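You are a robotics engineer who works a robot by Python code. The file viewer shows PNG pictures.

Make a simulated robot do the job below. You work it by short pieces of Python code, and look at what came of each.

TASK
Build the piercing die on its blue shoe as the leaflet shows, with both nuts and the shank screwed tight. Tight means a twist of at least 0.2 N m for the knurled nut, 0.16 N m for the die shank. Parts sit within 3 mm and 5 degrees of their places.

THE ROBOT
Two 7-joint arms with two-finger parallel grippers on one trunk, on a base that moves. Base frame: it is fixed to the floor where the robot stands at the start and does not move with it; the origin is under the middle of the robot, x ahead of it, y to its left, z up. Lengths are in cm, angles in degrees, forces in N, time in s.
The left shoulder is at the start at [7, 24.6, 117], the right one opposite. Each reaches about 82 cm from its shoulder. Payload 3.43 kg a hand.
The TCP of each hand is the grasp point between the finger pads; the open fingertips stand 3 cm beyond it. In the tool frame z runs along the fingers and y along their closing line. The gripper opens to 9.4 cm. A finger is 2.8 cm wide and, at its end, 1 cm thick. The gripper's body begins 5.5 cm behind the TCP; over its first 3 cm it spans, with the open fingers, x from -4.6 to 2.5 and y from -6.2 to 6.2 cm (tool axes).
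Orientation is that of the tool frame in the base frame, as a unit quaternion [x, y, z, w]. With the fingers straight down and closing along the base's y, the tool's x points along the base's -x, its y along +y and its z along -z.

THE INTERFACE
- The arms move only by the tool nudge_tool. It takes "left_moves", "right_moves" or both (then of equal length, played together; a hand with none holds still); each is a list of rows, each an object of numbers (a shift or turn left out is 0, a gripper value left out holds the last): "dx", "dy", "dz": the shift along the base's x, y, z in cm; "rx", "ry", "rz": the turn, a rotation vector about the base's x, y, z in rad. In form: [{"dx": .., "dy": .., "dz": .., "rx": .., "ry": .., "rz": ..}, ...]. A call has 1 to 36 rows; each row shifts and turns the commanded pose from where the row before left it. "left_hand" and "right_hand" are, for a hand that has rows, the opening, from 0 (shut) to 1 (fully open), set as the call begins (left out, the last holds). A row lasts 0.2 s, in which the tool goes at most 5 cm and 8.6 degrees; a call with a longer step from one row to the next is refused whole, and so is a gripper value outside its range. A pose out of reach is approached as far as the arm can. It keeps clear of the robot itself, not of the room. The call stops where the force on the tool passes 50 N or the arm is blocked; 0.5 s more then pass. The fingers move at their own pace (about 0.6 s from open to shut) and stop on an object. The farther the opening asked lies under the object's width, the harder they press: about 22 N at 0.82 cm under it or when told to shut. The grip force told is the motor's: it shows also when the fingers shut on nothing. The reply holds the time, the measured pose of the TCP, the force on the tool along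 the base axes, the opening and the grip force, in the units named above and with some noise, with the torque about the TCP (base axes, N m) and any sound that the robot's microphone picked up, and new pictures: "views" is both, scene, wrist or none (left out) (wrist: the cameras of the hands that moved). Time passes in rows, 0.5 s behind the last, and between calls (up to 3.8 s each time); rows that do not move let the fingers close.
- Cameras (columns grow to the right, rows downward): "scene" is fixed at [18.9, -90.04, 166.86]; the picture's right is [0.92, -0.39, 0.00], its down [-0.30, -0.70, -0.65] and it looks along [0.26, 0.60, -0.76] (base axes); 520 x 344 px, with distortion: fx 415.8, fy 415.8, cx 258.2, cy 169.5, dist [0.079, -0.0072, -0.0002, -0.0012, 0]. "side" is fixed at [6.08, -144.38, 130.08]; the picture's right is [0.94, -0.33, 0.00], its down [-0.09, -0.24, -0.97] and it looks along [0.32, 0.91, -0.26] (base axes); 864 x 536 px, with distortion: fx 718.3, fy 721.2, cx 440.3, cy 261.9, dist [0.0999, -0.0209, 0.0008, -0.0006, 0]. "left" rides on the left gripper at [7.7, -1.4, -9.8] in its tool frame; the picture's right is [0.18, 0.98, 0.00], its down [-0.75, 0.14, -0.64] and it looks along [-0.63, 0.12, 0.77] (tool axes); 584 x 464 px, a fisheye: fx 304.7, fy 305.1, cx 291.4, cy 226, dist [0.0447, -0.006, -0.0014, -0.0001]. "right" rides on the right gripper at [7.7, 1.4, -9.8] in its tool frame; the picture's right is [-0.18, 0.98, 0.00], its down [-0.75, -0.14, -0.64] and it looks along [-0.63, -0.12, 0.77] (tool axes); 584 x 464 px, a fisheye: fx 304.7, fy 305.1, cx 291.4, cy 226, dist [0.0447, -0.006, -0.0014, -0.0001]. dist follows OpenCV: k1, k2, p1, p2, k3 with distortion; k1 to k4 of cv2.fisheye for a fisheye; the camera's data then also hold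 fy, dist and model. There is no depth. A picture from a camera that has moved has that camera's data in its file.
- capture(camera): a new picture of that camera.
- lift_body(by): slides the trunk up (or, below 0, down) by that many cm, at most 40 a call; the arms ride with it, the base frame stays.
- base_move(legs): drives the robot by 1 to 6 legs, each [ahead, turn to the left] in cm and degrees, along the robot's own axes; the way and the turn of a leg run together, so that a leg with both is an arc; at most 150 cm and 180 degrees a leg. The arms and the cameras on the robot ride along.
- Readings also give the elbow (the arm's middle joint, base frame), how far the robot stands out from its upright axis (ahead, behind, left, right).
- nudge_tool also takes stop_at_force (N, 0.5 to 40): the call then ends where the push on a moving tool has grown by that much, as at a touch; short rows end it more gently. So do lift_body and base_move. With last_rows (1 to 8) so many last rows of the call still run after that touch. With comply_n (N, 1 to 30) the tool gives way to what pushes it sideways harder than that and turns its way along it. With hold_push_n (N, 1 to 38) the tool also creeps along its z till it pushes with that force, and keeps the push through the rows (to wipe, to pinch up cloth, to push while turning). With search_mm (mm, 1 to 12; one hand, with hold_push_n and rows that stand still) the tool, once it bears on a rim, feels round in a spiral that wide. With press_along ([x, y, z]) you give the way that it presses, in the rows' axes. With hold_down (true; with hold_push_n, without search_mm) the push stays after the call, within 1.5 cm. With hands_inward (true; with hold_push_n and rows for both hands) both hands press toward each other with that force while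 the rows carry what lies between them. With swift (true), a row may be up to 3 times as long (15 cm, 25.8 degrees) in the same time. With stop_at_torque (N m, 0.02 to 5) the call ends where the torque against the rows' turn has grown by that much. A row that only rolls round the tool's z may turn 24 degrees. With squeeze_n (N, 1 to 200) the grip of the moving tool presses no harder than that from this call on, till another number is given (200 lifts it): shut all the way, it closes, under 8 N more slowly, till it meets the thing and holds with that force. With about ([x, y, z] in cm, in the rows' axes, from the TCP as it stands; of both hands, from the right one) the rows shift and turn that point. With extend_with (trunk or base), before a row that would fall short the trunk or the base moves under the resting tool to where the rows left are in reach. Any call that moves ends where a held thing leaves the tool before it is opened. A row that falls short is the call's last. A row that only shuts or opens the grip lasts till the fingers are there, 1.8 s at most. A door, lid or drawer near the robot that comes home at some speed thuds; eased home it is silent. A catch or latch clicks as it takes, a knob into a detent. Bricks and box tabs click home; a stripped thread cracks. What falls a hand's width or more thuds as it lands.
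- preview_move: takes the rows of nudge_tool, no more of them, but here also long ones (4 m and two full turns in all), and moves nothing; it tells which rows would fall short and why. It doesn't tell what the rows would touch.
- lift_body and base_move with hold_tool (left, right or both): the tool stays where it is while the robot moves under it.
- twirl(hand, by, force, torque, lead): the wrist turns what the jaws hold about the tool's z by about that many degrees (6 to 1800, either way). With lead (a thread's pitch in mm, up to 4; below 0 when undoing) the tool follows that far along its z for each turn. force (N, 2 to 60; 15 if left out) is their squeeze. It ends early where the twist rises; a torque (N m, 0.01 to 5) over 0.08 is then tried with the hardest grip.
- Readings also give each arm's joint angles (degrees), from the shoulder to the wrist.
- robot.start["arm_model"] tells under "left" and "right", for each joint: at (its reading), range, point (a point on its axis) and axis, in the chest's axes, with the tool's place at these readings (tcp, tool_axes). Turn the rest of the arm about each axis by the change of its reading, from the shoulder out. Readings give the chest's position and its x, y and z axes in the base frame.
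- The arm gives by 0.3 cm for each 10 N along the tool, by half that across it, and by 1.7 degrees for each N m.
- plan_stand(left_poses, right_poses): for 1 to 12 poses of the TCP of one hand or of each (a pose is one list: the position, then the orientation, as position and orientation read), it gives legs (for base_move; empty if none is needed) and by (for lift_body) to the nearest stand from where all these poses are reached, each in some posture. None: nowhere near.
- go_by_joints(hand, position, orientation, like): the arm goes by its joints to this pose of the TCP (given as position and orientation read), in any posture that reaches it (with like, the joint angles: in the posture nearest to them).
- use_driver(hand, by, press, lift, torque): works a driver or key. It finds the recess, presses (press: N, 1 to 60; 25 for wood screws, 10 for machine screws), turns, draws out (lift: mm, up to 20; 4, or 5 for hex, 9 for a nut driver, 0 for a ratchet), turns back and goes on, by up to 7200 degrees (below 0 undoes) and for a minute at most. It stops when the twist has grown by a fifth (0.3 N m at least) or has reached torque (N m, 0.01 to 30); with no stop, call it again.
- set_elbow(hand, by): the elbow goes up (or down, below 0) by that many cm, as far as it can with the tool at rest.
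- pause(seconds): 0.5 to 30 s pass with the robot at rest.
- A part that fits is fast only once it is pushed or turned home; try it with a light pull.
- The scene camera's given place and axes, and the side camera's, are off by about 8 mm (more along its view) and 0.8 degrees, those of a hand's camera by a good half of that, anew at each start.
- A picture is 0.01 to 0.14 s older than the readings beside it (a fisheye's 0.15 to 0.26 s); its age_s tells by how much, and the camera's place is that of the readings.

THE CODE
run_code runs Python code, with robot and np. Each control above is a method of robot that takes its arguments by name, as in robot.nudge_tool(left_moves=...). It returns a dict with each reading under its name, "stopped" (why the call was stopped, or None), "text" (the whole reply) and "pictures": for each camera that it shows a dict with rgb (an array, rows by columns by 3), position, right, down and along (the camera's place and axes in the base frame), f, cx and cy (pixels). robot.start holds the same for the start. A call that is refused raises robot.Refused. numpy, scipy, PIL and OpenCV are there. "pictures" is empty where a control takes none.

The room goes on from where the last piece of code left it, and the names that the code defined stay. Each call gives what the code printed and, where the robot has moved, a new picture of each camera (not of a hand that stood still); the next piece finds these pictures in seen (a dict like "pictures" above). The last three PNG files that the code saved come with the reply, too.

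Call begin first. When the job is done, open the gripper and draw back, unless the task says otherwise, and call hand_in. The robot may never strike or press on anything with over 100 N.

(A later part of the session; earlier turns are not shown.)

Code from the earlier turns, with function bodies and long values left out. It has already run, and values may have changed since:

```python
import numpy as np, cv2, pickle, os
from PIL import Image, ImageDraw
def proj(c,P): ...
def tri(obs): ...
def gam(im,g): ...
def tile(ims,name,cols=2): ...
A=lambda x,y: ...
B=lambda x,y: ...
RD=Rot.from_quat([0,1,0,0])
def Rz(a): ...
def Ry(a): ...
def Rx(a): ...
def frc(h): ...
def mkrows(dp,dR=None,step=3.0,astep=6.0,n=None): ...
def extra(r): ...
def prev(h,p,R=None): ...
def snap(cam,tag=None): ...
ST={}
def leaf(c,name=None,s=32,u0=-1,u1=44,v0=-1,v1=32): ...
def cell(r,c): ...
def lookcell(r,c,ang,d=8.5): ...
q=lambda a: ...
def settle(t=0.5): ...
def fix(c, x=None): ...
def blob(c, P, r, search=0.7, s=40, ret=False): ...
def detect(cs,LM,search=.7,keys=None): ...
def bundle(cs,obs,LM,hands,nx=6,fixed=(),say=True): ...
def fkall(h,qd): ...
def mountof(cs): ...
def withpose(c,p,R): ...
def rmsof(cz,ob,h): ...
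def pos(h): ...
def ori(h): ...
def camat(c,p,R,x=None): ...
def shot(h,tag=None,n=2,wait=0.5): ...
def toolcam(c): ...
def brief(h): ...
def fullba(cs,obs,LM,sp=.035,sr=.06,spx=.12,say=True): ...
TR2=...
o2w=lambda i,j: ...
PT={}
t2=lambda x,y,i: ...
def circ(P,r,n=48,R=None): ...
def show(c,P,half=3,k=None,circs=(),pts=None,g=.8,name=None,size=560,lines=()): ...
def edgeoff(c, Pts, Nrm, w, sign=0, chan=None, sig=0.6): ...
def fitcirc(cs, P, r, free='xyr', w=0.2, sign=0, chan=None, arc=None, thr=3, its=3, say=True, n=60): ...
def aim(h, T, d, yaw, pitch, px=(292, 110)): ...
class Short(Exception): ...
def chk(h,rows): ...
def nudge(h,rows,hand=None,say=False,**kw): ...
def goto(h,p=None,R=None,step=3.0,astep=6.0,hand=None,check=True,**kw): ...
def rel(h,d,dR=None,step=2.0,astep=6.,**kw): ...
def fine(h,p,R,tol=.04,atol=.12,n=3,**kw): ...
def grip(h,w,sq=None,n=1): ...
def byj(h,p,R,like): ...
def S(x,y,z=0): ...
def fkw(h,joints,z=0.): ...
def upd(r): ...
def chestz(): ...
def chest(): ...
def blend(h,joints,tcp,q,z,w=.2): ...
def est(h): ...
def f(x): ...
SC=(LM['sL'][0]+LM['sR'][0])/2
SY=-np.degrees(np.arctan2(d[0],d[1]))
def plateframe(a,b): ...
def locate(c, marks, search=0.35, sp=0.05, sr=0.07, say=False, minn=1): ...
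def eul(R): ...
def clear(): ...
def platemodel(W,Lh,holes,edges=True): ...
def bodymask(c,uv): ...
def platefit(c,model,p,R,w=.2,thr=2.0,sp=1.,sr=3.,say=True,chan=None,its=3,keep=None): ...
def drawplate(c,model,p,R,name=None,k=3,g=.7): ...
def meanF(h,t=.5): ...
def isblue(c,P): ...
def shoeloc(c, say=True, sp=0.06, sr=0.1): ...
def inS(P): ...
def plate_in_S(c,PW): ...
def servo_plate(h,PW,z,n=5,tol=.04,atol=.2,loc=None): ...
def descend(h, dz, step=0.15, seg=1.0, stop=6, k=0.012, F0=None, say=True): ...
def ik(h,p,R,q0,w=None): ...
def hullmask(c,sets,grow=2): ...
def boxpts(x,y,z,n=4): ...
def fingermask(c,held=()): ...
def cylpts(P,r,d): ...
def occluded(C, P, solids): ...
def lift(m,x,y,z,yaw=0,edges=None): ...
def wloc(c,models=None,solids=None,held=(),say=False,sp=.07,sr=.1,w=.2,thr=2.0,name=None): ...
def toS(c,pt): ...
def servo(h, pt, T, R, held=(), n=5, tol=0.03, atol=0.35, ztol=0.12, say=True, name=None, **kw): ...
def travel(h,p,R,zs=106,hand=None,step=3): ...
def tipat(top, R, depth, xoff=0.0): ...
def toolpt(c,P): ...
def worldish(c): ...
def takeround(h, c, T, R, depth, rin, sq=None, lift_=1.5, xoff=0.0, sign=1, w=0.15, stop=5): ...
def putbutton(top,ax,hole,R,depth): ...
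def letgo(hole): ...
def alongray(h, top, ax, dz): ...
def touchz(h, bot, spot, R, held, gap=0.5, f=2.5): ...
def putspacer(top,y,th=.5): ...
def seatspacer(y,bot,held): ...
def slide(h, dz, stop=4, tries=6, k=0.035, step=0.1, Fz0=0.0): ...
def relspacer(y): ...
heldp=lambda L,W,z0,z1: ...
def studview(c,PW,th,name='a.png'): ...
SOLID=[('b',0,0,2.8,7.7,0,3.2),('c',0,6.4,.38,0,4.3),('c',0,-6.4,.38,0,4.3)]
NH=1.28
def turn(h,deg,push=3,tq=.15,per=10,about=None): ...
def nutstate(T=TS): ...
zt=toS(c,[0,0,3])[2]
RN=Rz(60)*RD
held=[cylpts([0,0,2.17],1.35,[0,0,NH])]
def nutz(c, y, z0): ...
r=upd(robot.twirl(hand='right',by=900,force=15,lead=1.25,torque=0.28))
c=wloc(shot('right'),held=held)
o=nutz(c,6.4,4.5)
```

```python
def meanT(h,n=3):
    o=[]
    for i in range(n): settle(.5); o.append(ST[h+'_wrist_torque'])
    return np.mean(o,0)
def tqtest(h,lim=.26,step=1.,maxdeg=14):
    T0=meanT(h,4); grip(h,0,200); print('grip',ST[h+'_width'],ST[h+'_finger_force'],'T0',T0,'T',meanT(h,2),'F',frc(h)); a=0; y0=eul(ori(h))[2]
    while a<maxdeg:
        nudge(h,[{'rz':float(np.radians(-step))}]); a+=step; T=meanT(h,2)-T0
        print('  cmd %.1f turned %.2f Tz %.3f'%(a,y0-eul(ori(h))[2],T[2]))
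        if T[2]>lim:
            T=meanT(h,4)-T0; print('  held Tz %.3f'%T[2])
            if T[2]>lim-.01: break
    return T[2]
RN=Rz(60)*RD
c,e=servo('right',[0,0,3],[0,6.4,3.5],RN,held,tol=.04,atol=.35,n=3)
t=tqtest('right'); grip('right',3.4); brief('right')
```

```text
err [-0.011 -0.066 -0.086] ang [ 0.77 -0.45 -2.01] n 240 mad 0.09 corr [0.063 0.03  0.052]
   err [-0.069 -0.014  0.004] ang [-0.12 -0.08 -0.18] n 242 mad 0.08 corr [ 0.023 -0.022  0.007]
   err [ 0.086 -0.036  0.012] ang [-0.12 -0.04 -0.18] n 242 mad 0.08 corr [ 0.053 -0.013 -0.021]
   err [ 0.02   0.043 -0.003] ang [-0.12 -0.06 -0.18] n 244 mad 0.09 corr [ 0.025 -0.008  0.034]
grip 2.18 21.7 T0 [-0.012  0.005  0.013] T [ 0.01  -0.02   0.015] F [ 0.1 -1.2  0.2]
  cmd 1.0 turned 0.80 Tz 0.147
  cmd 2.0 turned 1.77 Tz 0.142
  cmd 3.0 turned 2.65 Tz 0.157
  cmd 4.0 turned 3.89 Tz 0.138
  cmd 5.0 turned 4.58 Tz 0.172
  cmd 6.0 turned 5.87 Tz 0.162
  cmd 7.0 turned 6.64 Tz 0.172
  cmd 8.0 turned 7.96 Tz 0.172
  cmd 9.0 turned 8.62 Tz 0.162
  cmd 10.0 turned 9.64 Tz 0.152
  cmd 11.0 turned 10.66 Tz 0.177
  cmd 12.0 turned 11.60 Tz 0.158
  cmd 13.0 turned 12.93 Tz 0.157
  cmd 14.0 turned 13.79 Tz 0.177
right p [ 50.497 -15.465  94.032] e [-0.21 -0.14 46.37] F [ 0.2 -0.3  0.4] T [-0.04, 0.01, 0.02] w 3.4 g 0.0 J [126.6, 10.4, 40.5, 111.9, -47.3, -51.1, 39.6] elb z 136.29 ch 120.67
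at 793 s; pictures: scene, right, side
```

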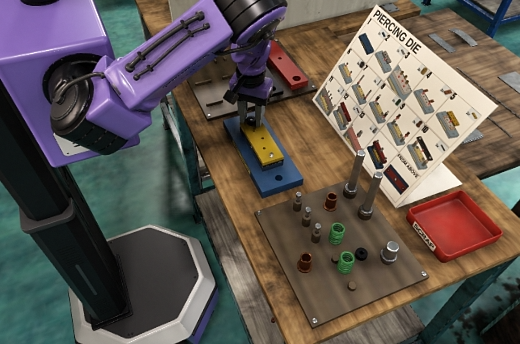

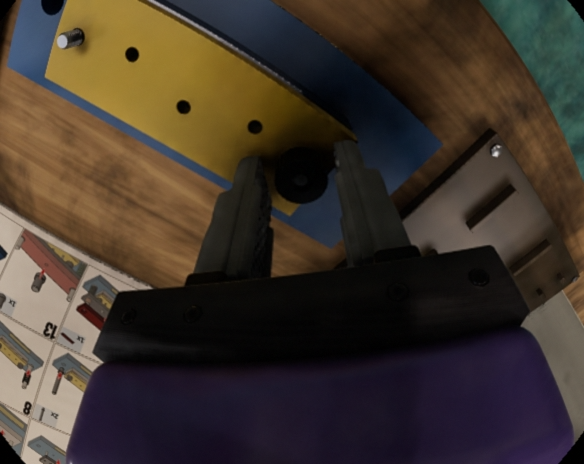

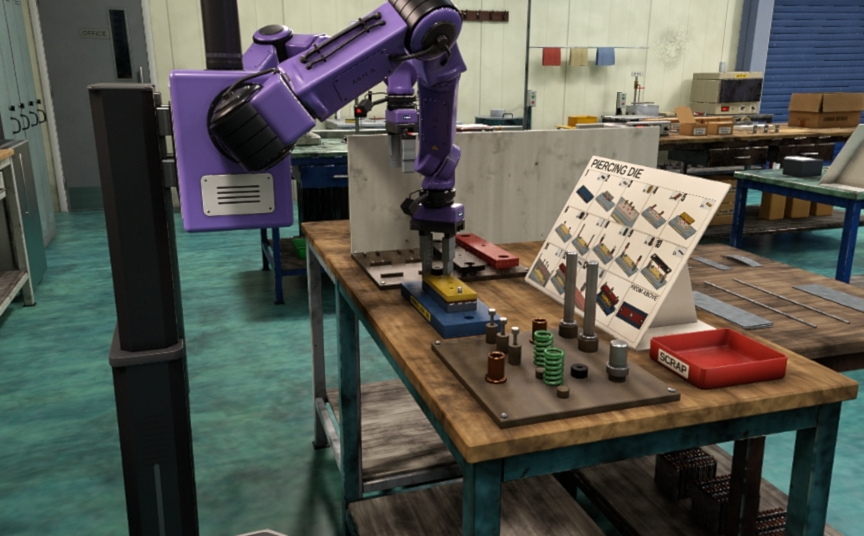

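```python
def knurl(y=6.4,n=8):
    c=wloc(shot('right',n=n),held=held); return c
k0=knurl()
T0=meanT('right',3); grip('right',0,200); print(ST['right_width'],ST['right_finger_force'],T0,meanT('right',2))
y0=eul(ori('right'))[2]
r=nudge('right',[{'rz':float(np.radians(-1))}]*25,stop_at_torque=.24); print('turned',y0-eul(ori('right'))[2],ST['right_wrist_torque'],ST['right_width'])
for i in range(8): settle(.5); print('  ',ST['right_wrist_torque'],frc('right'),ST['right_joint angles'][6],ST['right_width'])
grip('right',3.4)
turn('right',-(y0-eul(ori('right'))[2]),push=0,tq=0)
k1=knurl()
def unroll(c,y,z0=3.35,z1=4.4,r=1.21):
    v=inS(c['position'])-[0,y,0]; a0=np.degrees(np.arctan2(v[1],v[0])); a0=10*round(a0/10)
    A,Z=np.meshgrid(np.radians(np.arange(a0-70,a0+70,.125)),np.linspace(z1,z0,120))
    P=SC+Rz(SY).apply(np.stack([r*np.cos(A),y+r*np.sin(A),Z],-1).reshape(-1,3)); uv=proj(c,P).reshape(A.shape+(2,)).astype(np.float32)
    im=cv2.remap(c['rgb'].astype(np.float32).mean(2),uv[...,0],uv[...,1],cv2.INTER_CUBIC); lo,hi=np.percentile(im,[1,97])
    return Image.fromarray(np.clip((im-lo)/(hi-lo)*255,0,255).astype(np.uint8)).convert('RGB')
tile([unroll(k0,6.4),unroll(k1,6.4)],'a.png',1)
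```

```text
2.16 22.1 [ 0.    0.01 -0.01] [ 0.    -0.065  0.045]
   >> stopped in row 3 (right hand): the torque grew by the amount asked; the commanded pose is now the measured one
turned 0.8700000000000045 [-0.01, 0.0, -0.13] 2.16
   [-0.01, 0.04, -0.11] [ 0.  -0.3  0.4] 39.8 2.16
   [0.02, 0.05, -0.04] [0.  0.3 0.6] 39.7 2.16
   [0.02, 0.0, -0.11] [-1.  -1.7  0.4] 39.7 2.16
   [0.02, -0.01, 0.0] [-0.2 -0.6  1.2] 39.7 2.16
   [0.03, -0.01, -0.05] [-0.2 -0.1 -0.4] 39.7 2.16
   [0.03, -0.01, 0.0] [ 0.1 -0.9  1.5] 39.7 2.16
   [-0.04, 0.01, 0.02] [-0.1 -0.1 -0.3] 39.7 2.16
   [0.02, 0.0, 0.0] [-0.1 -0.9  0.4] 39.6 2.16
at 804 s; pictures: scene, side, a.png
```

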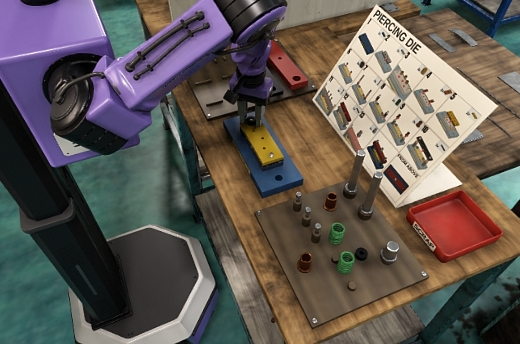

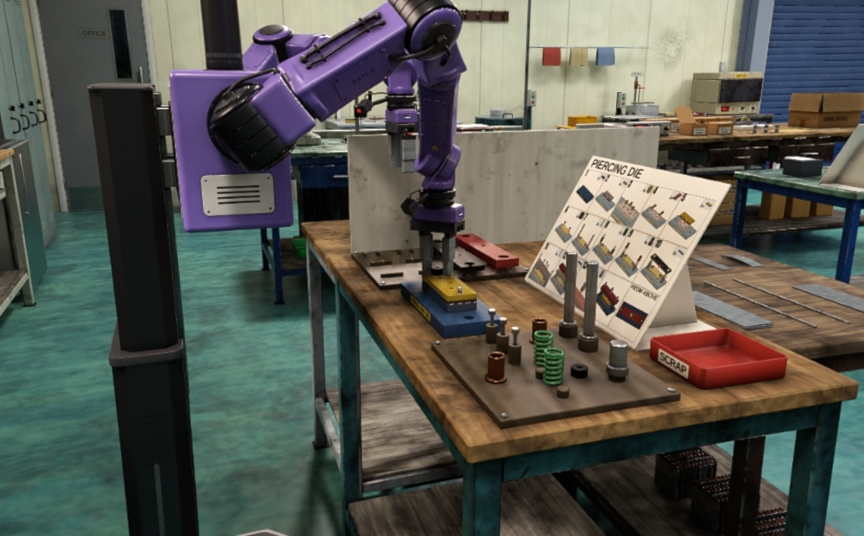

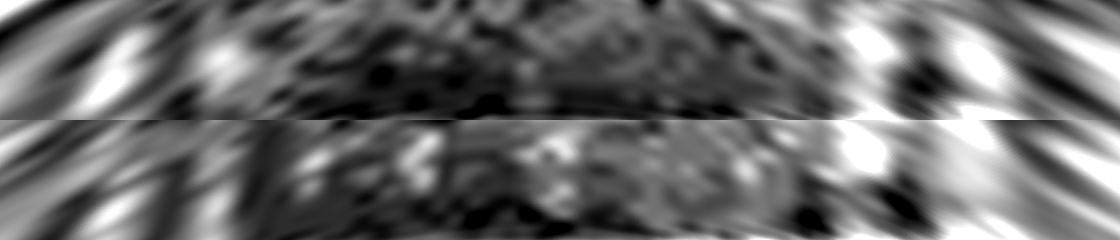

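```python
SOLID.append(('c',0,6.4,1.25,3.2,4.5))
T=PT['nut2'].copy(); T[2]=87.56
travel('right',tipat(T,RD,-5),RD,hand=3.4/9.4,zs=104); brief('right')
c1=shot('right'); fine('right',tipat(T,RD,-1.2),RD,step=1,stop_at_force=5); c=shot('right'); brief('right')
x=fitcirc([c,c1,TR2[2],TR2[3]],T,.5,'xyzr',.15,1,thr=1.); x=fitcirc([c],T,.5,'xyr',.15,1,thr=1.); xo=fitcirc([c],x[:3],1.23,'xy',.15,0,thr=1.,arc=(-80,80))
show(c,x[:3],2,circs=[(x[:3],x[3]),(x[:3],1.2),(np.r_[x[:2],86.22],1.2)],size=600,g=.45,name='a.png')
```

```text
right p [ 57.808 -58.148  95.608] e [-0.14  0.2   0.2 ] F [-0.1 -0.3 -0.1] T [0.01, -0.01, 0.02] w 3.4 g 0.0 J [139.7, 57.9, 9.8, 90.1, -42.9, -68.5, 25.1] elb z 131.1 ch 120.9
right p [ 57.69  -58.045  91.785] e [ 0.05  0.26 -0.01] F [0.4 0.3 0. ] T [0.02, -0.03, -0.01] w 3.4 g 0.1 J [132.9, 57.7, 11.8, 88.6, -44.8, -63.3, 23.6] elb z 129.3 ch 120.58
   circle [ 57.698 -58.105  87.702   0.493] n 240 mad 0.013
   circle [ 57.789 -58.103  87.56    0.51 ] n 60 mad 0.006
   circle [ 57.762 -58.069  87.56    1.23 ] n 27 mad 0.015
at 817 s; pictures: scene, right, side, a.png
```

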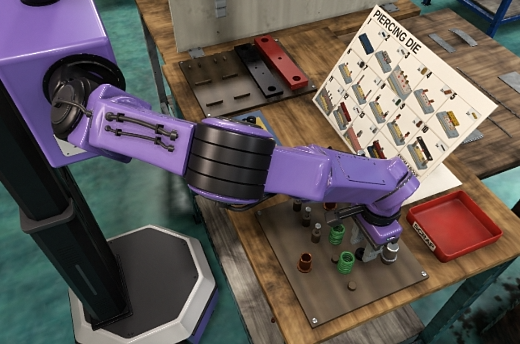

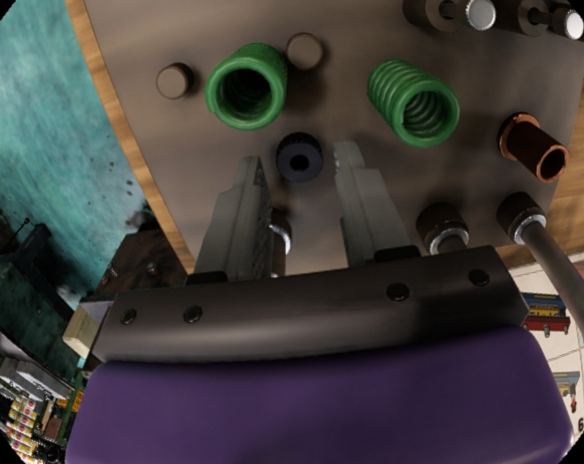

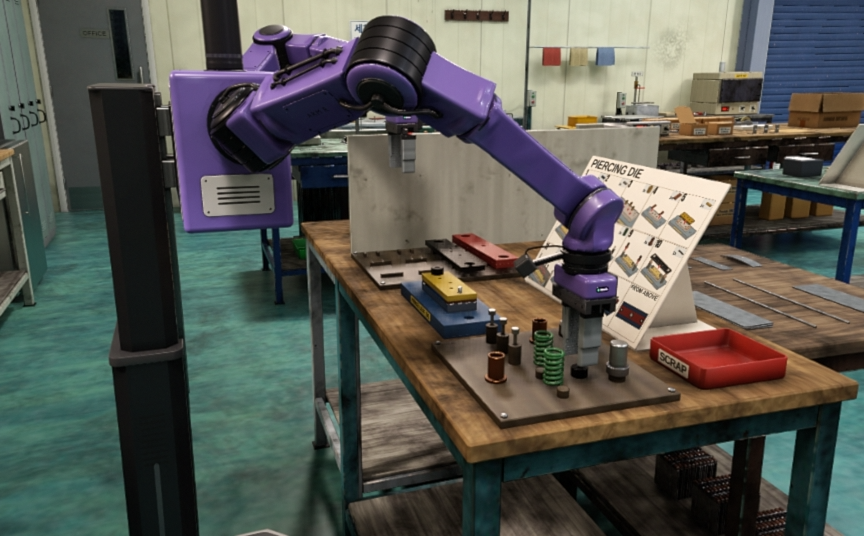

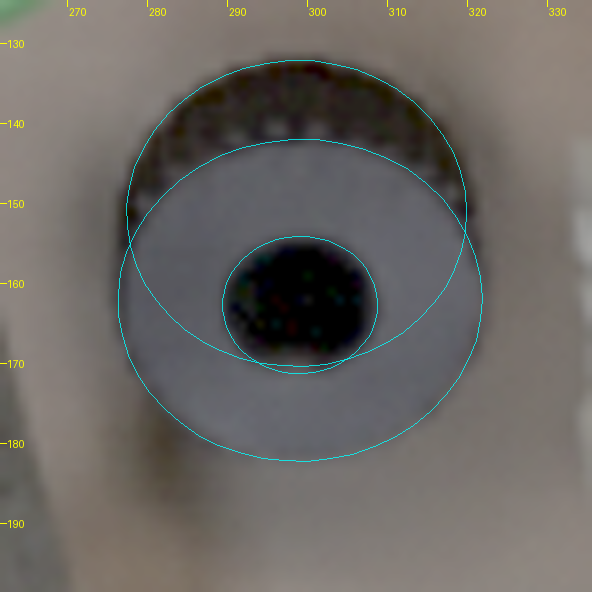

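```python
T=np.array([57.75,-58.1,87.58])
top,ax,k,x=takeround('right',c,T,RD,.85,.5)
xo=fitcirc([k],x[:3],1.22,'xy',.15,0,thr=1.,arc=(-60,60))
top=np.array([top[0]+.015,0,top[2]]); bot=top+[0,0,NH]; held=[cylpts(top,1.3,[0,0,NH])]
goto('right',[57.7,-58.1,104],None,step=1.5); goto('right',[50.4,-30,104],RD); 
RN=Rz(150)*RD; TS=np.array([0,-6.4,4.32])
goto('right',S(0,-6.4,12),RN); brief('right')
goto('right',S(*(TS+[0,0,.6]))-RN.apply(bot),RN,step=1)
c,e=servo('right',bot,TS+[0,0,.25],RN,held,tol=.04,atol=.3); brief('right')
r=rel('right',[0,0,-1.4],step=.06,stop_at_force=2.5); c,e=nutstate(TS)
if e[2]<-.5:
    for i in range(2):
        r=turn('right',100,about=ori('right').apply(top*[1,1,0])); c,e=nutstate(TS)
        if r['stopped']: break
    rel('right',[0,0,.15],step=.05); print('pull',meanF('right')); c,e=nutstate(TS)
    rel('right',[0,0,-.15],step=.05)
```

```text
right p [ 57.694 -58.131  89.723] e [-0.07 -0.06  0.03] F [ 0.2 -0.1  0.3] T [-0.02, 0.01, 0.02] w 2.16 g 22.3 J [128.9, 57.1, 12.6, 87.5, -45.8, -59.6, 22.3] elb z 128.5 ch 120.58
right p [ 57.728 -58.124  91.241] e [-0.11 -0.07  0.08] F [-0.2  0.5 -0.5] T [0.03, 0.02, -0.03] w 2.16 g 21.6 J [132.1, 57.2, 11.4, 88.5, -45.1, -61.6, 23.0] elb z 129.52 ch 120.57
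   circle [ 0.039 -0.006 -2.192  0.52 ] n 55 mad 0.009
   top [-0.033 -0.001  2.192] axis [0.003 0.002 1.   ]
   circle [ 0.026  0.037 -2.192  1.22 ] n 19 mad 0.015
right p [ 50.345 -28.217  99.738] e [  0.22  -0.1  149.75] F [-0.2 -0.5 -0.6] T [-0.03, -0.01, 0.01] w 2.16 g 21.8 J [124.5, 49.4, 49.4, 123.5, -55.0, -80.4, -62.8] elb z 130.69 ch 120.8
   err [0.027 0.04  0.355] ang [-0.16 -0.1  -0.37] n 161 mad 0.14 corr [-0.019 -0.021  0.04 ]
   err [-0.006 -0.051  0.025] ang [-0.01  0.32  0.2 ] n 167 mad 0.11 corr [0.024 0.003 0.087]
   err [-0.012 -0.021 -0.041] ang [ 0.33 -0.32  0.13] n 177 mad 0.12 corr [0.019 0.043 0.052]
   err [ 0.021 -0.017  0.034] ang [-0.16 -0.12 -0.34] n 172 mad 0.12 corr [ 0.028 -0.002  0.029]
   err [ 0.02   0.073 -0.039] ang [0.05 0.31 0.18] n 157 mad 0.11 corr [ 0.014 -0.008  0.035]
   err [ 0.02  -0.022 -0.007] ang [-0.12 -0.13  0.19] n 171 mad 0.13 corr [-0.006 -0.01   0.029]
right p [ 50.415 -28.351  95.581] e [ -0.17  -0.22 149.78] F [-0.1  0.   0.1] T [-0.01, 0.01, -0.01] w 2.16 g 22.4 J [118.9, 48.5, 47.7, 122.5, -62.6, -74.8, -63.2] elb z 129.31 ch 120.82
   >> stopped in row 17 (right hand): the force on the tool changed by as much as was asked; the commanded pose now lies on the row's line, as far along as the tool got
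  bottom [-0.044  0.043 -0.645] ang [ -0.11  -0.26 149.81] F [ 0.   2.1 -0.2] T [0.03, -0.01, 0.02] J7 -63.2 w 2.16
  bottom [ 0.052  0.009 -0.684] ang [-0.08 -0.55 49.74] F [0.7 1.8 2.9] T [0.03, 0.0, 0.04] J7 27.7 w 2.16
  bottom [ 0.03  -0.057 -0.708] ang [  0.05  -0.2  -50.28] F [3.1 2.7 2.8] T [0.06, 0.04, 0.03] J7 99.0 w 2.16
pull [ 1.   4.2 -1.8]
  bottom [ 0.03  -0.056 -0.708] ang [  0.02  -0.14 -50.29] F [ 0.9  3.  -2. ] T [0.08, 0.0, 0.0] J7 98.9 w 2.16
at 856 s; pictures: scene, right, side
```

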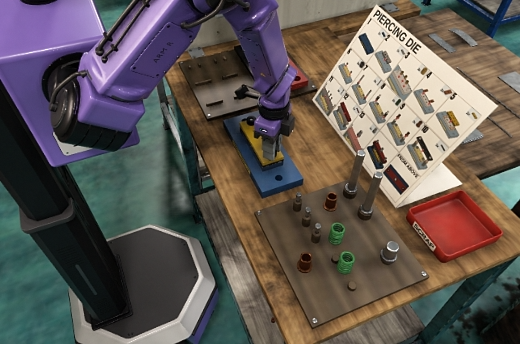

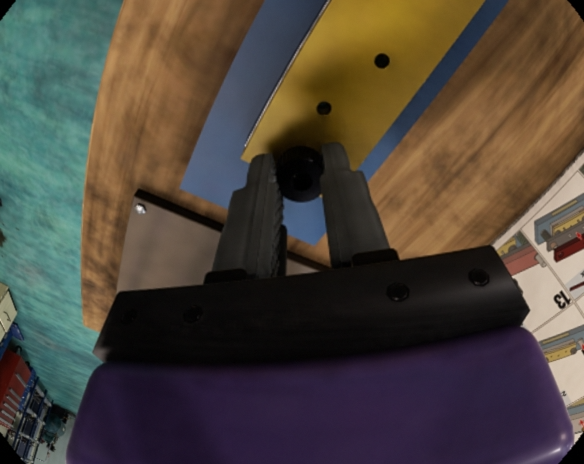

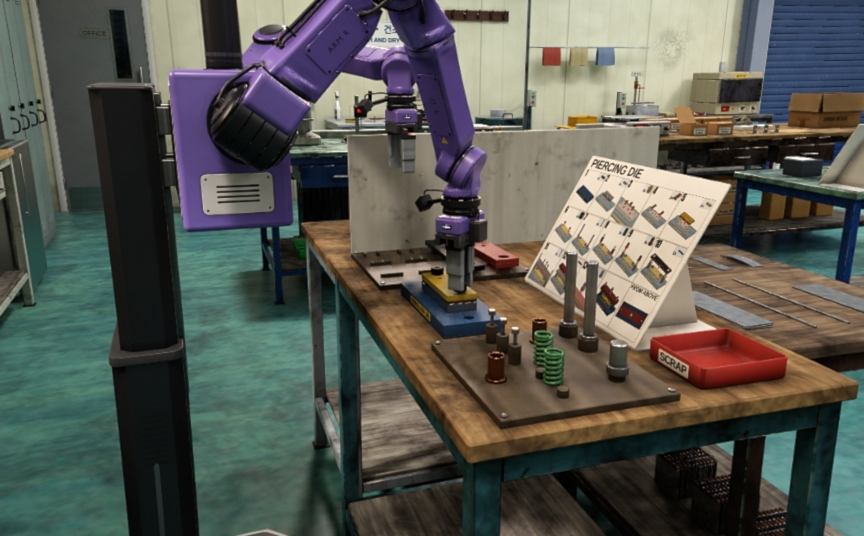

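```python
grip('right',3.3)
RN=Rz(60)*RD
turn('right',-110,push=0,tq=0)
held=[cylpts([0,0,2.17],1.35,[0,0,NH])]
c,e=servo('right',[0,0,3],[0,-6.4,4.1],RN,held,tol=.035,atol=.3,n=4); brief('right')
r=upd(robot.twirl(hand='right',by=900,force=15,lead=1.25,torque=0.06)); print(extra(r)); brief('right')
c=wloc(shot('right'),held=held); print(toS(c,[0,0,3]),eul(c['R'])); o=nutz(c,-6.4,4.62)
c,e=servo('right',[0,0,3],[0,-6.4,3.8],RN,held,tol=.04,atol=.35,n=3)
r=upd(robot.twirl(hand='right',by=900,force=15,lead=1.25,torque=0.3)); print(extra(r)); brief('right')
c=wloc(shot('right'),held=held); print(toS(c,[0,0,3]),eul(c['R']))
o=nutz(c,-6.4,4.5); show(c,S(*o[1]),2,circs=[(S(*o[1]),.5),(S(*o[1]),1.22),(S(0,-6.4,3.19),1.2)],name='a.png',size=600,g=.45)
```

```text
err [-0.004 -0.078 -0.071] ang [-0.28  0.12  0.02] n 201 mad 0.10 corr [-0.001 -0.036  0.022]
   err [ 0.026  0.04  -0.011] ang [ 0.17 -0.07  0.05] n 201 mad 0.10 corr [ 0.032 -0.045  0.019]
   err [-0.048 -0.008 -0.006] ang [ 0.26 -0.1   0.08] n 202 mad 0.09 corr [ 0.026 -0.03   0.021]
   err [-0.036 -0.048 -0.046] ang [-0.21  0.09  0.09] n 202 mad 0.11 corr [-0.019 -0.041  0.016]
   err [0.058 0.041 0.058] ang [-0.17  0.04  0.05] n 202 mad 0.11 corr [ 0.052 -0.011  0.038]
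right p [ 50.37  -28.28   94.695] e [-0.   -0.09 59.96] F [ 0.5 -0.6 -0.8] T [0.03, 0.0, -0.01] w 3.24 g 0.0 J [133.0, 33.0, 29.4, 122.2, -56.2, -54.0, 16.4] elb z 136.11 ch 120.84
fingers rolled: 900.0 | strokes: 6
right p [ 50.419 -28.314  94.23 ] e [  -0.79   -0.12 -120.05] F [ 0.1 -0.2 -0.5] T [-0.02, 0.02, 0.01] w 3.7 g 0.1 J [146.0, -13.2, 4.9, 121.4, 27.8, -29.3, 120.6] elb z 142.69 ch 120.81
[-0.014 -6.418  3.686] [  -0.82    0.06 -120.14]
   nut top [array([-0.002, -6.398,  4.72 ]), array([ 0.009, -6.407,  4.682])]
   err [-0.016 -0.003 -0.112] ang [  -1.1     0.65 -179.86] n 249 mad 0.11 corr [-0.034 -0.025  0.037]
Traceback (most recent call last):
  File "code77", line 9, in <module>
    c,e=servo('right',[0,0,3],[0,-6.4,3.8],RN,held,tol=.04,atol=.35,n=3)
        ~~~~~^^^^^^^^^^^^^^^^^^^^^^^^^^^^^^^^^^^^^^^^^^^^^^^^^^^^^^^^^^^
Refused: row 2 steps farther than a row can; nothing moved
at 928 s; pictures: scene, right, side
```

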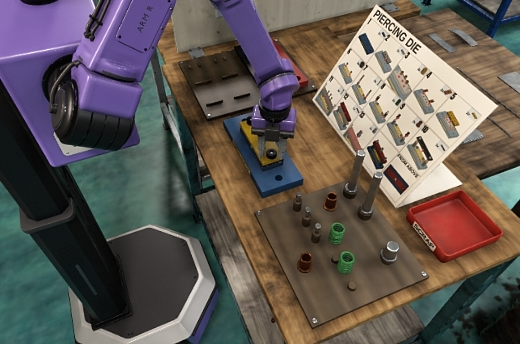

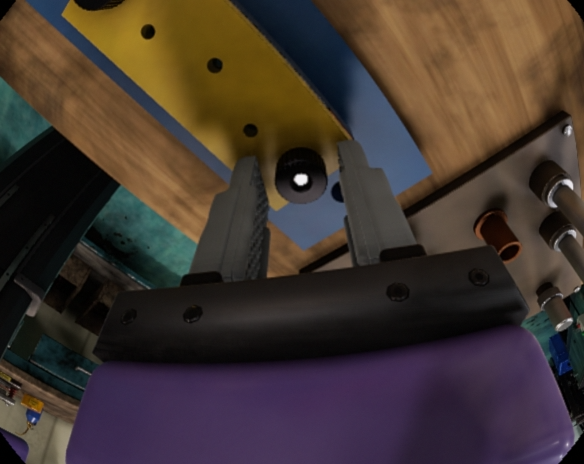

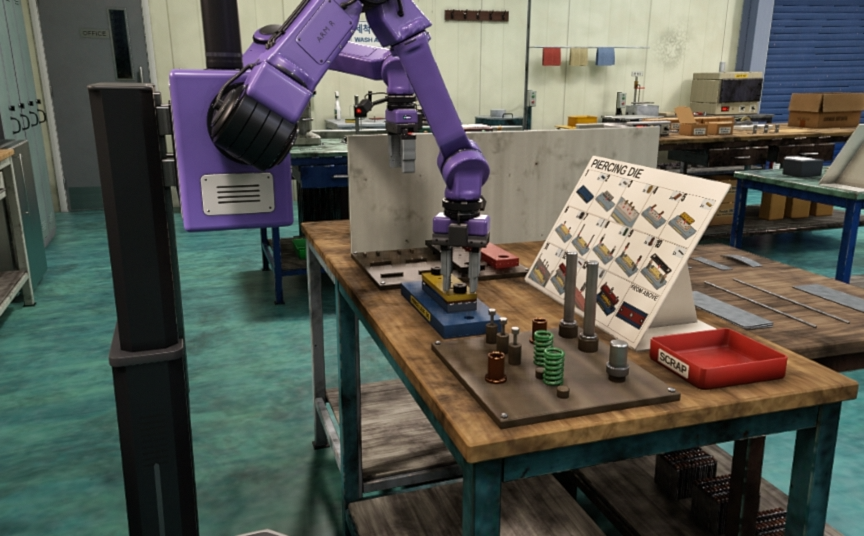

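```python
src=open('lib11.py').read().replace("if np.linalg.norm(d)<.16:","if np.linalg.norm(d)<.16 and np.degrees(dR.magnitude())<5:"); open('lib11.py','w').write(src); exec(src)
rel('right',[0,0,.15]); turn('right',-180,push=0,tq=0); brief('right')
c,e=servo('right',[0,0,3],[0,-6.4,3.85],RN,held,tol=.04,atol=.35,n=3)
r=upd(robot.twirl(hand='right',by=900,force=15,lead=1.25,torque=0.3)); print(extra(r)); brief('right')
c=wloc(shot('right'),held=held); print(toS(c,[0,0,3]),eul(c['R']))
o=nutz(c,-6.4,4.5); show(c,S(*o[1]),2,circs=[(S(*o[1]),.5),(S(*o[1]),1.22),(S(0,-6.4,3.19),1.2)],name='a.png',size=600,g=.45)
```

```text
right p [ 50.399 -28.328  94.409] e [-0.55 -0.07 59.51] F [ 0.9 -0.6  1.1] T [-0.01, 0.01, 0.01] w 3.7 g 0.0 J [139.1, 20.1, 20.6, 122.3, -46.4, -40.4, 5.9] elb z 140.04 ch 120.87
   err [ 0.103 -0.009  0.026] ang [0.3 0.5 0.6] n 200 mad 0.09 corr [ 0.038 -0.013  0.044]
   err [-0.004 -0.047  0.011] ang [-0.37  0.27 -0.32] n 204 mad 0.09 corr [ 0.016 -0.016  0.034]
   err [-0.015  0.013  0.01 ] ang [0.09 0.03 0.22] n 206 mad 0.09 corr [ 0.034 -0.013  0.021]
fingers rolled: 611.0 | strokes: 6 | stopped: the twist at the wrist rose to the torque asked for
right p [ 50.375 -28.316  94.173] e [ -0.03   0.5  -10.65] F [0.5 0.7 0.5] T [0.02, 0.04, 0.0] w 3.46 g 0.1 J [143.3, 3.0, 11.9, 121.5, -15.2, -28.9, 46.8] elb z 142.3 ch 120.98
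[-0.014 -6.4    3.547] [ -0.01   0.5  -10.58]
   nut top [array([-0.001, -6.402,  4.604]), array([-0.002, -6.407,  4.522])]
at 984 s; pictures: scene, right, side, a.png
```

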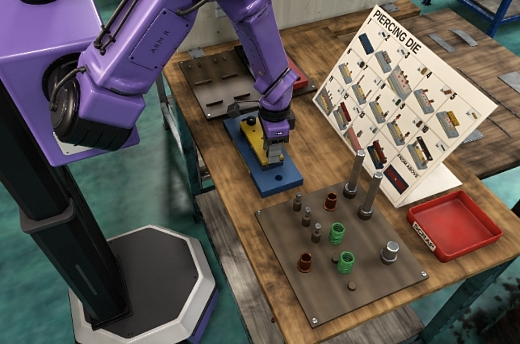

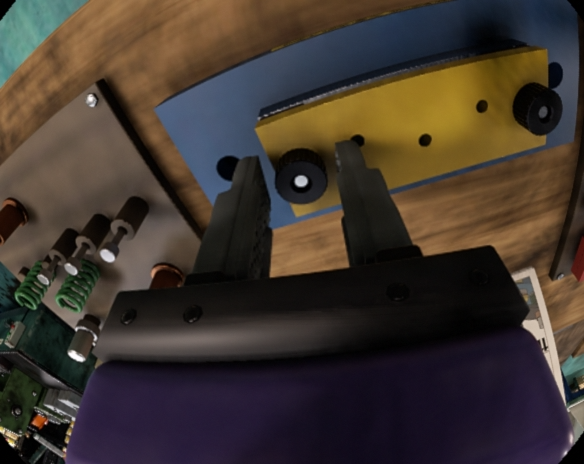

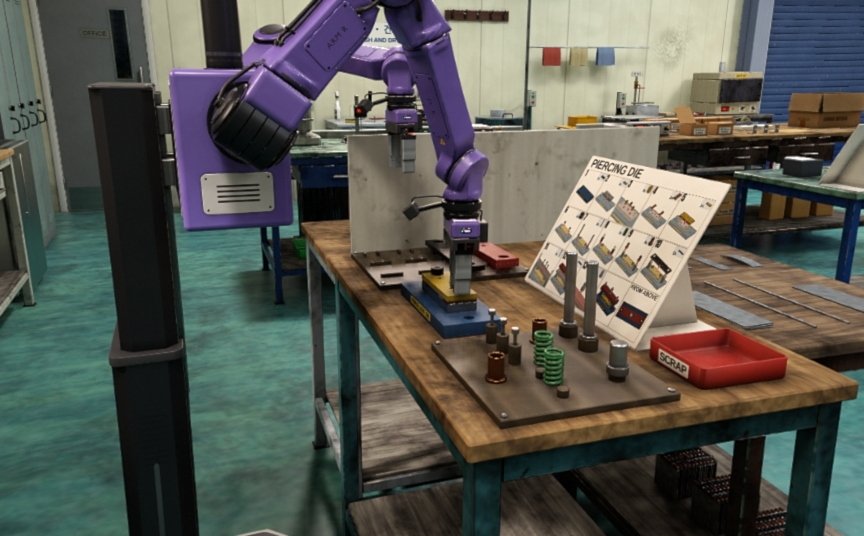

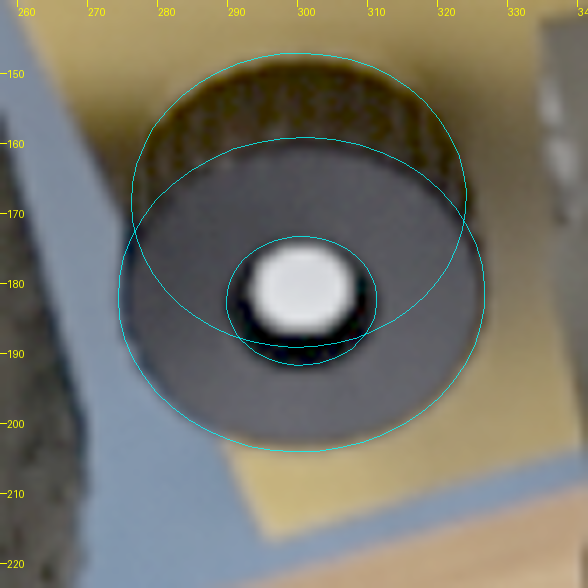

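```python
def tqcheck(h,tq=.27,per=.6,n=36):
    grip(h,0,200); T0=meanT(h,3); y0=eul(ori(h))[2]
    r=nudge(h,[{'rz':float(np.radians(-per))}]*n,stop_at_torque=tq); d=(y0-eul(ori(h))[2]+180)%360-180
    print('  start T',T0,'turned %.1f'%d,ST[h+'_wrist_torque'],'w',ST[h+'_width']); return r,d
RN=RD
c,e=servo('right',[0,0,3],[0,-6.4,3.55],RN,held,tol=.04,atol=.35,n=3)
tqcheck('right'); grip('right',3.4)
SOLID.append(('c',0,-6.4,1.25,3.2,4.5))
rel('right',[0,0,3],step=1); goto('right',S(0,6.4,9.5),RN); goto('right',S(0,6.4,8.2),RN,step=1)
c,e=servo('right',[0,0,3],[0,6.4,5.0],RN,held,tol=.05,atol=.35,n=2)
rel('right',[0,0,-1.45],step=.5,stop_at_force=4)
c,e=servo('right',[0,0,3],[0,6.4,3.55],RN,held,tol=.04,atol=.35,n=3)
tqcheck('right'); grip('right',3.4); rel('right',[0,0,6],step=1.5); brief('right')
c=wloc(shot('right'),say=True); show(c,S(0,0,3),11,name='a.png',size=1300,g=.6)
```

```text
err [-0.016 -0.001 -0.003] ang [-0.03 -0.49 10.59] n 288 mad 0.13 corr [ 0.002 -0.012 -0.051]
   err [ 0.014 -0.005 -0.032] ang [ 0.24 -0.11 -0.19] n 254 mad 0.17 corr [ 0.051 -0.026 -0.022]
   >> stopped in row 22 (right hand): the torque grew by the amount asked; the commanded pose is now the measured one
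  start T [ 0.013  0.003 -0.023] turned 12.6 [0.02, 0.01, -0.02] w 2.17
   err [ 0.116 -0.009  0.252] ang [-0.29  0.06 -0.24] n 307 mad 0.12 corr [0.09  0.015 0.012]
   err [-0.036 -0.098 -0.079] ang [-0.29  0.06  0.27] n 297 mad 0.11 corr [-0.045 -0.051 -0.025]
   err [-0.031  0.082  0.048] ang [ 0.18 -0.13 -0.26] n 299 mad 0.11 corr [ 0.026 -0.041  0.003]
   err [0.005 0.052 0.092] ang [ 0.17 -0.09 -0.29] n 263 mad 0.12 corr [ 0.002  0.019 -0.004]
   err [0.019 0.004 0.006] ang [0.37 0.43 0.22] n 257 mad 0.12 corr [ 0.04  -0.022 -0.003]
   err [-0.022 -0.016 -0.072] ang [-0.27  0.13  0.22] n 261 mad 0.13 corr [-0.017 -0.014 -0.036]
  start T [0.04  0.023 0.07 ] turned 21.0 [-0.04, 0.0, 0.21] w 2.3
right p [ 50.376 -15.558  99.931] e [  0.04   0.11 -21.66] F [-0.2 -1.3  0.2] T [0.04, 0.02, -0.01] w 3.4 g 0.1 J [150.5, -9.7, 27.3, 113.7, 1.8, -42.1, 68.5] elb z 144.01 ch 120.84
   wloc n 269 mad px 0.11 corr [ 0.003 -0.048  0.066  0.123 -0.062  0.065] sd [0.014 0.01  0.011]
at 1022 s; pictures: scene, right, side, a.png
```

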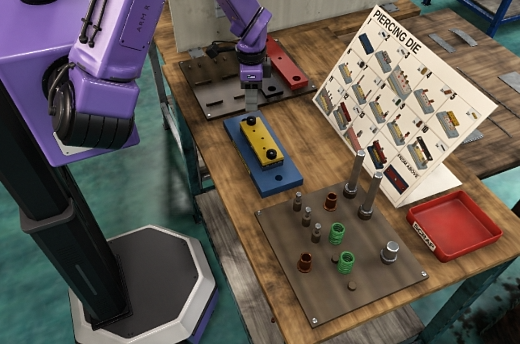

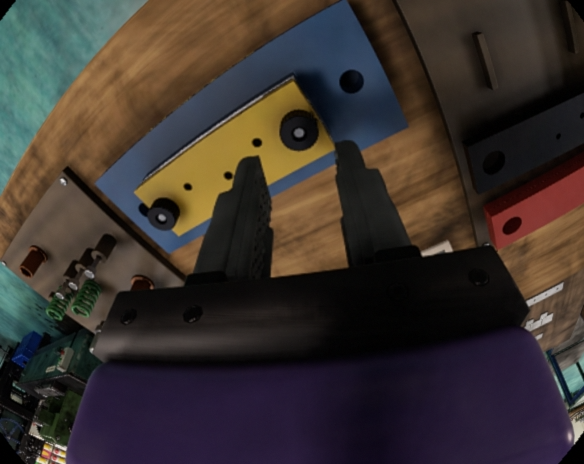

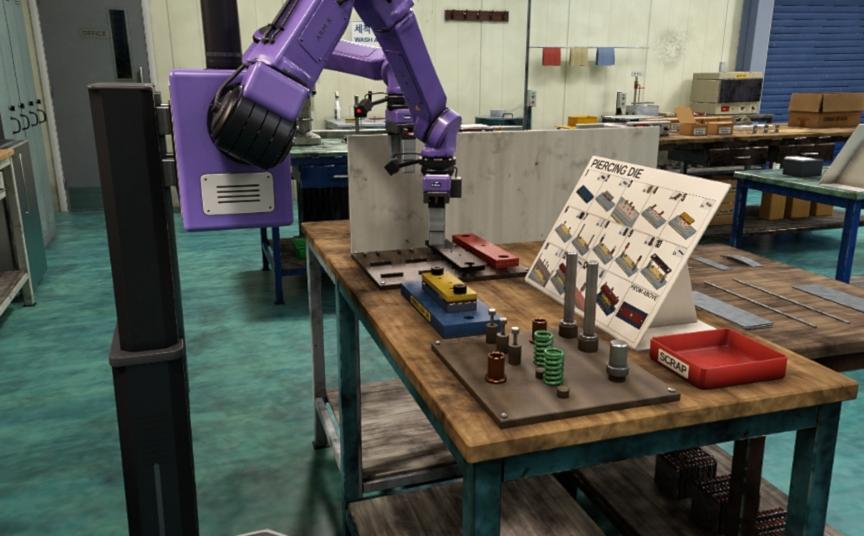

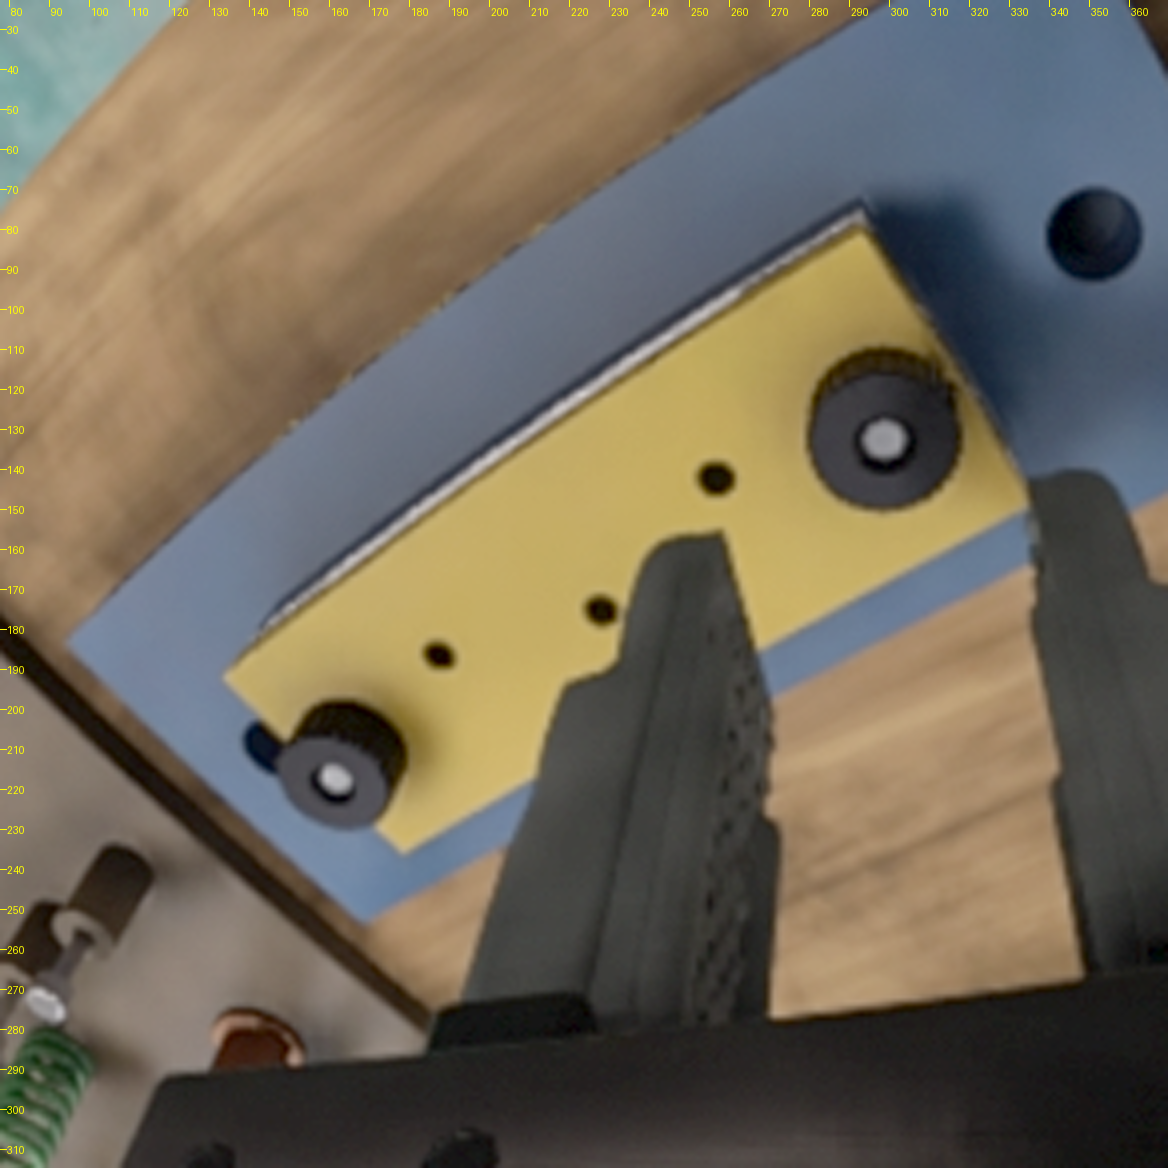

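```python
goto('right',S(0,6.4,8.2),Rz(40)*RD,step=1)
c,e=servo('right',[0,0,3],[0,6.4,5.0],Rz(40)*RD,held,tol=.05,atol=.35,n=2,say=False)
rel('right',[0,0,-1.45],step=.5,stop_at_force=4)
c,e=servo('right',[0,0,3],[0,6.4,3.55],Rz(40)*RD,held,tol=.04,atol=.35,n=3)
def wscan(n,d):
    o=[]
    for i in range(n):
        grip('right',0,8); settle(.5); o.append((eul(ori('right'))[2],ST['right_width'],ST['right_finger_force'],ST['right_wrist_torque'][2])); print('  ',o[-1])
        grip('right',3.0); turn('right',d,push=0,tq=0)
    return np.array(o)
W1=wscan(13,5)
```

```text
err [-0.035  0.02  -0.015] ang [-0.06  0.29 -0.  ] n 269 mad 0.12 corr [-0.002  0.026  0.033]
   err [ 0.011  0.015 -0.04 ] ang [-0.26 -0.2   0.  ] n 266 mad 0.12 corr [ 0.052 -0.019  0.064]
   (np.float64(39.95), 2.23, 6.4, -0.03)
   (np.float64(35.24), 2.25, 5.9, 0.01)
   (np.float64(30.19), 2.31, 5.9, 0.03)
   (np.float64(25.14), 2.35, 6.6, 0.0)
   (np.float64(20.06), 2.34, 6.6, -0.04)
   (np.float64(15.14), 2.38, 7.0, -0.01)
   (np.float64(9.99), 2.35, 6.8, -0.01)
   (np.float64(5.26), 2.31, 6.2, 0.01)
   (np.float64(0.11), 2.29, 6.4, -0.01)
   (np.float64(-5.07), 2.22, 6.8, -0.01)
   (np.float64(-10.14), 2.21, 6.8, 0.04)
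   (np.float64(-14.79), 2.29, 6.2, 0.01)
   (np.float64(-19.86), 2.35, 7.0, 0.01)
at 1070 s; pictures: scene, right, side
```

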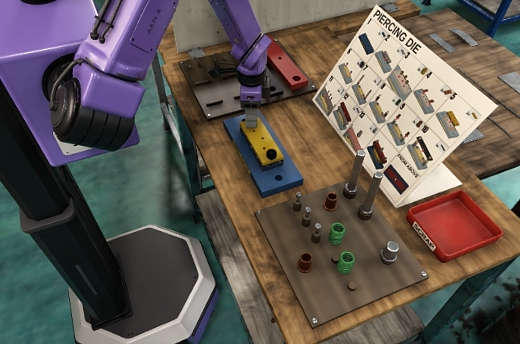

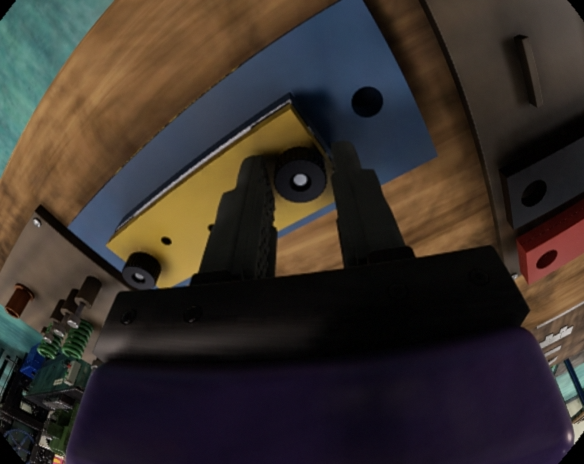

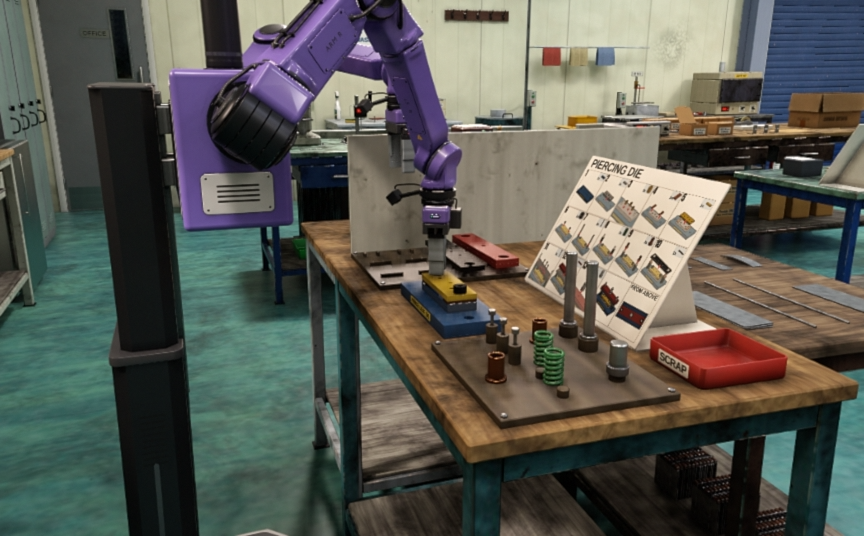

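```python
def creep(h,n,d=2.,lim=.26,wslip=.09):
    T0=meanT(h,4)[2]; grip(h,0,200); settle(); w0=ST[h+'_width']; y0=eul(ori(h))[2]; print('yaw',y0,'w',w0,'T0 %.3f'%T0,'T',ST[h+'_wrist_torque'],'F',frc(h)); 
    for i in range(n):
        r=nudge(h,[{'rz':float(np.radians(-d/2))}]*2); o=[ST[h+'_wrist_torque'][2]]
        for j in range(4): settle(.5); o.append(ST[h+'_wrist_torque'][2])
        print('  turned %.1f'%(y0-eul(ori(h))[2]),'Tz',o,'w',ST[h+'_width'],'F',frc(h))
        if np.mean(o[1:])-T0>lim or ST[h+'_width']>w0+wslip: break
RN=Rz(37.7)*RD
c,e=servo('right',[0,0,3],[0,6.4,3.45],RN,held,tol=.035,atol=.4,n=4)
creep('right',8)
```

```text
err [ 0.048 -0.017  0.139] ang [-0.32 -0.13 62.48] n 213 mad 0.14 corr [ 0.041 -0.058  0.001]
   err [ 0.016 -0.029  0.001] ang [ 0.02 -0.01 -0.11] n 278 mad 0.12 corr [0.023 0.017 0.026]
yaw 37.73 w 2.17 T0 0.022 T [0.04, 0.05, 0.01] F [-1.3  1.7 -0.4]
  turned 2.0 Tz [0.38, 0.24, 0.17, 0.15, 0.11] w 2.17 F [ 0.  -0.2  0.2]
  turned 3.8 Tz [0.4, 0.24, 0.14, 0.15, 0.09] w 2.17 F [0.3 3.2 1.4]
  turned 5.8 Tz [0.33, 0.28, 0.21, 0.15, 0.12] w 2.17 F [-0.3  2.8  0.7]
  turned 7.9 Tz [0.37, 0.25, 0.2, 0.11, 0.1] w 2.17 F [-0.6 -0.1  0. ]
  turned 9.8 Tz [0.41, 0.23, 0.14, 0.12, 0.12] w 2.17 F [-0.8  0.  -0.5]
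  turned 11.7 Tz [0.4, 0.28, 0.16, 0.12, 0.09] w 2.17 F [ 0.2 -0.3  0.8]
  turned 14.0 Tz [0.36, 0.32, 0.2, 0.11, 0.12] w 2.17 F [0.5 0.1 0.3]
  turned 15.8 Tz [0.42, 0.24, 0.17, 0.15, 0.1] w 2.17 F [-0.1 -0.6  0.6]
at 1099 s; pictures: scene, right, side
```

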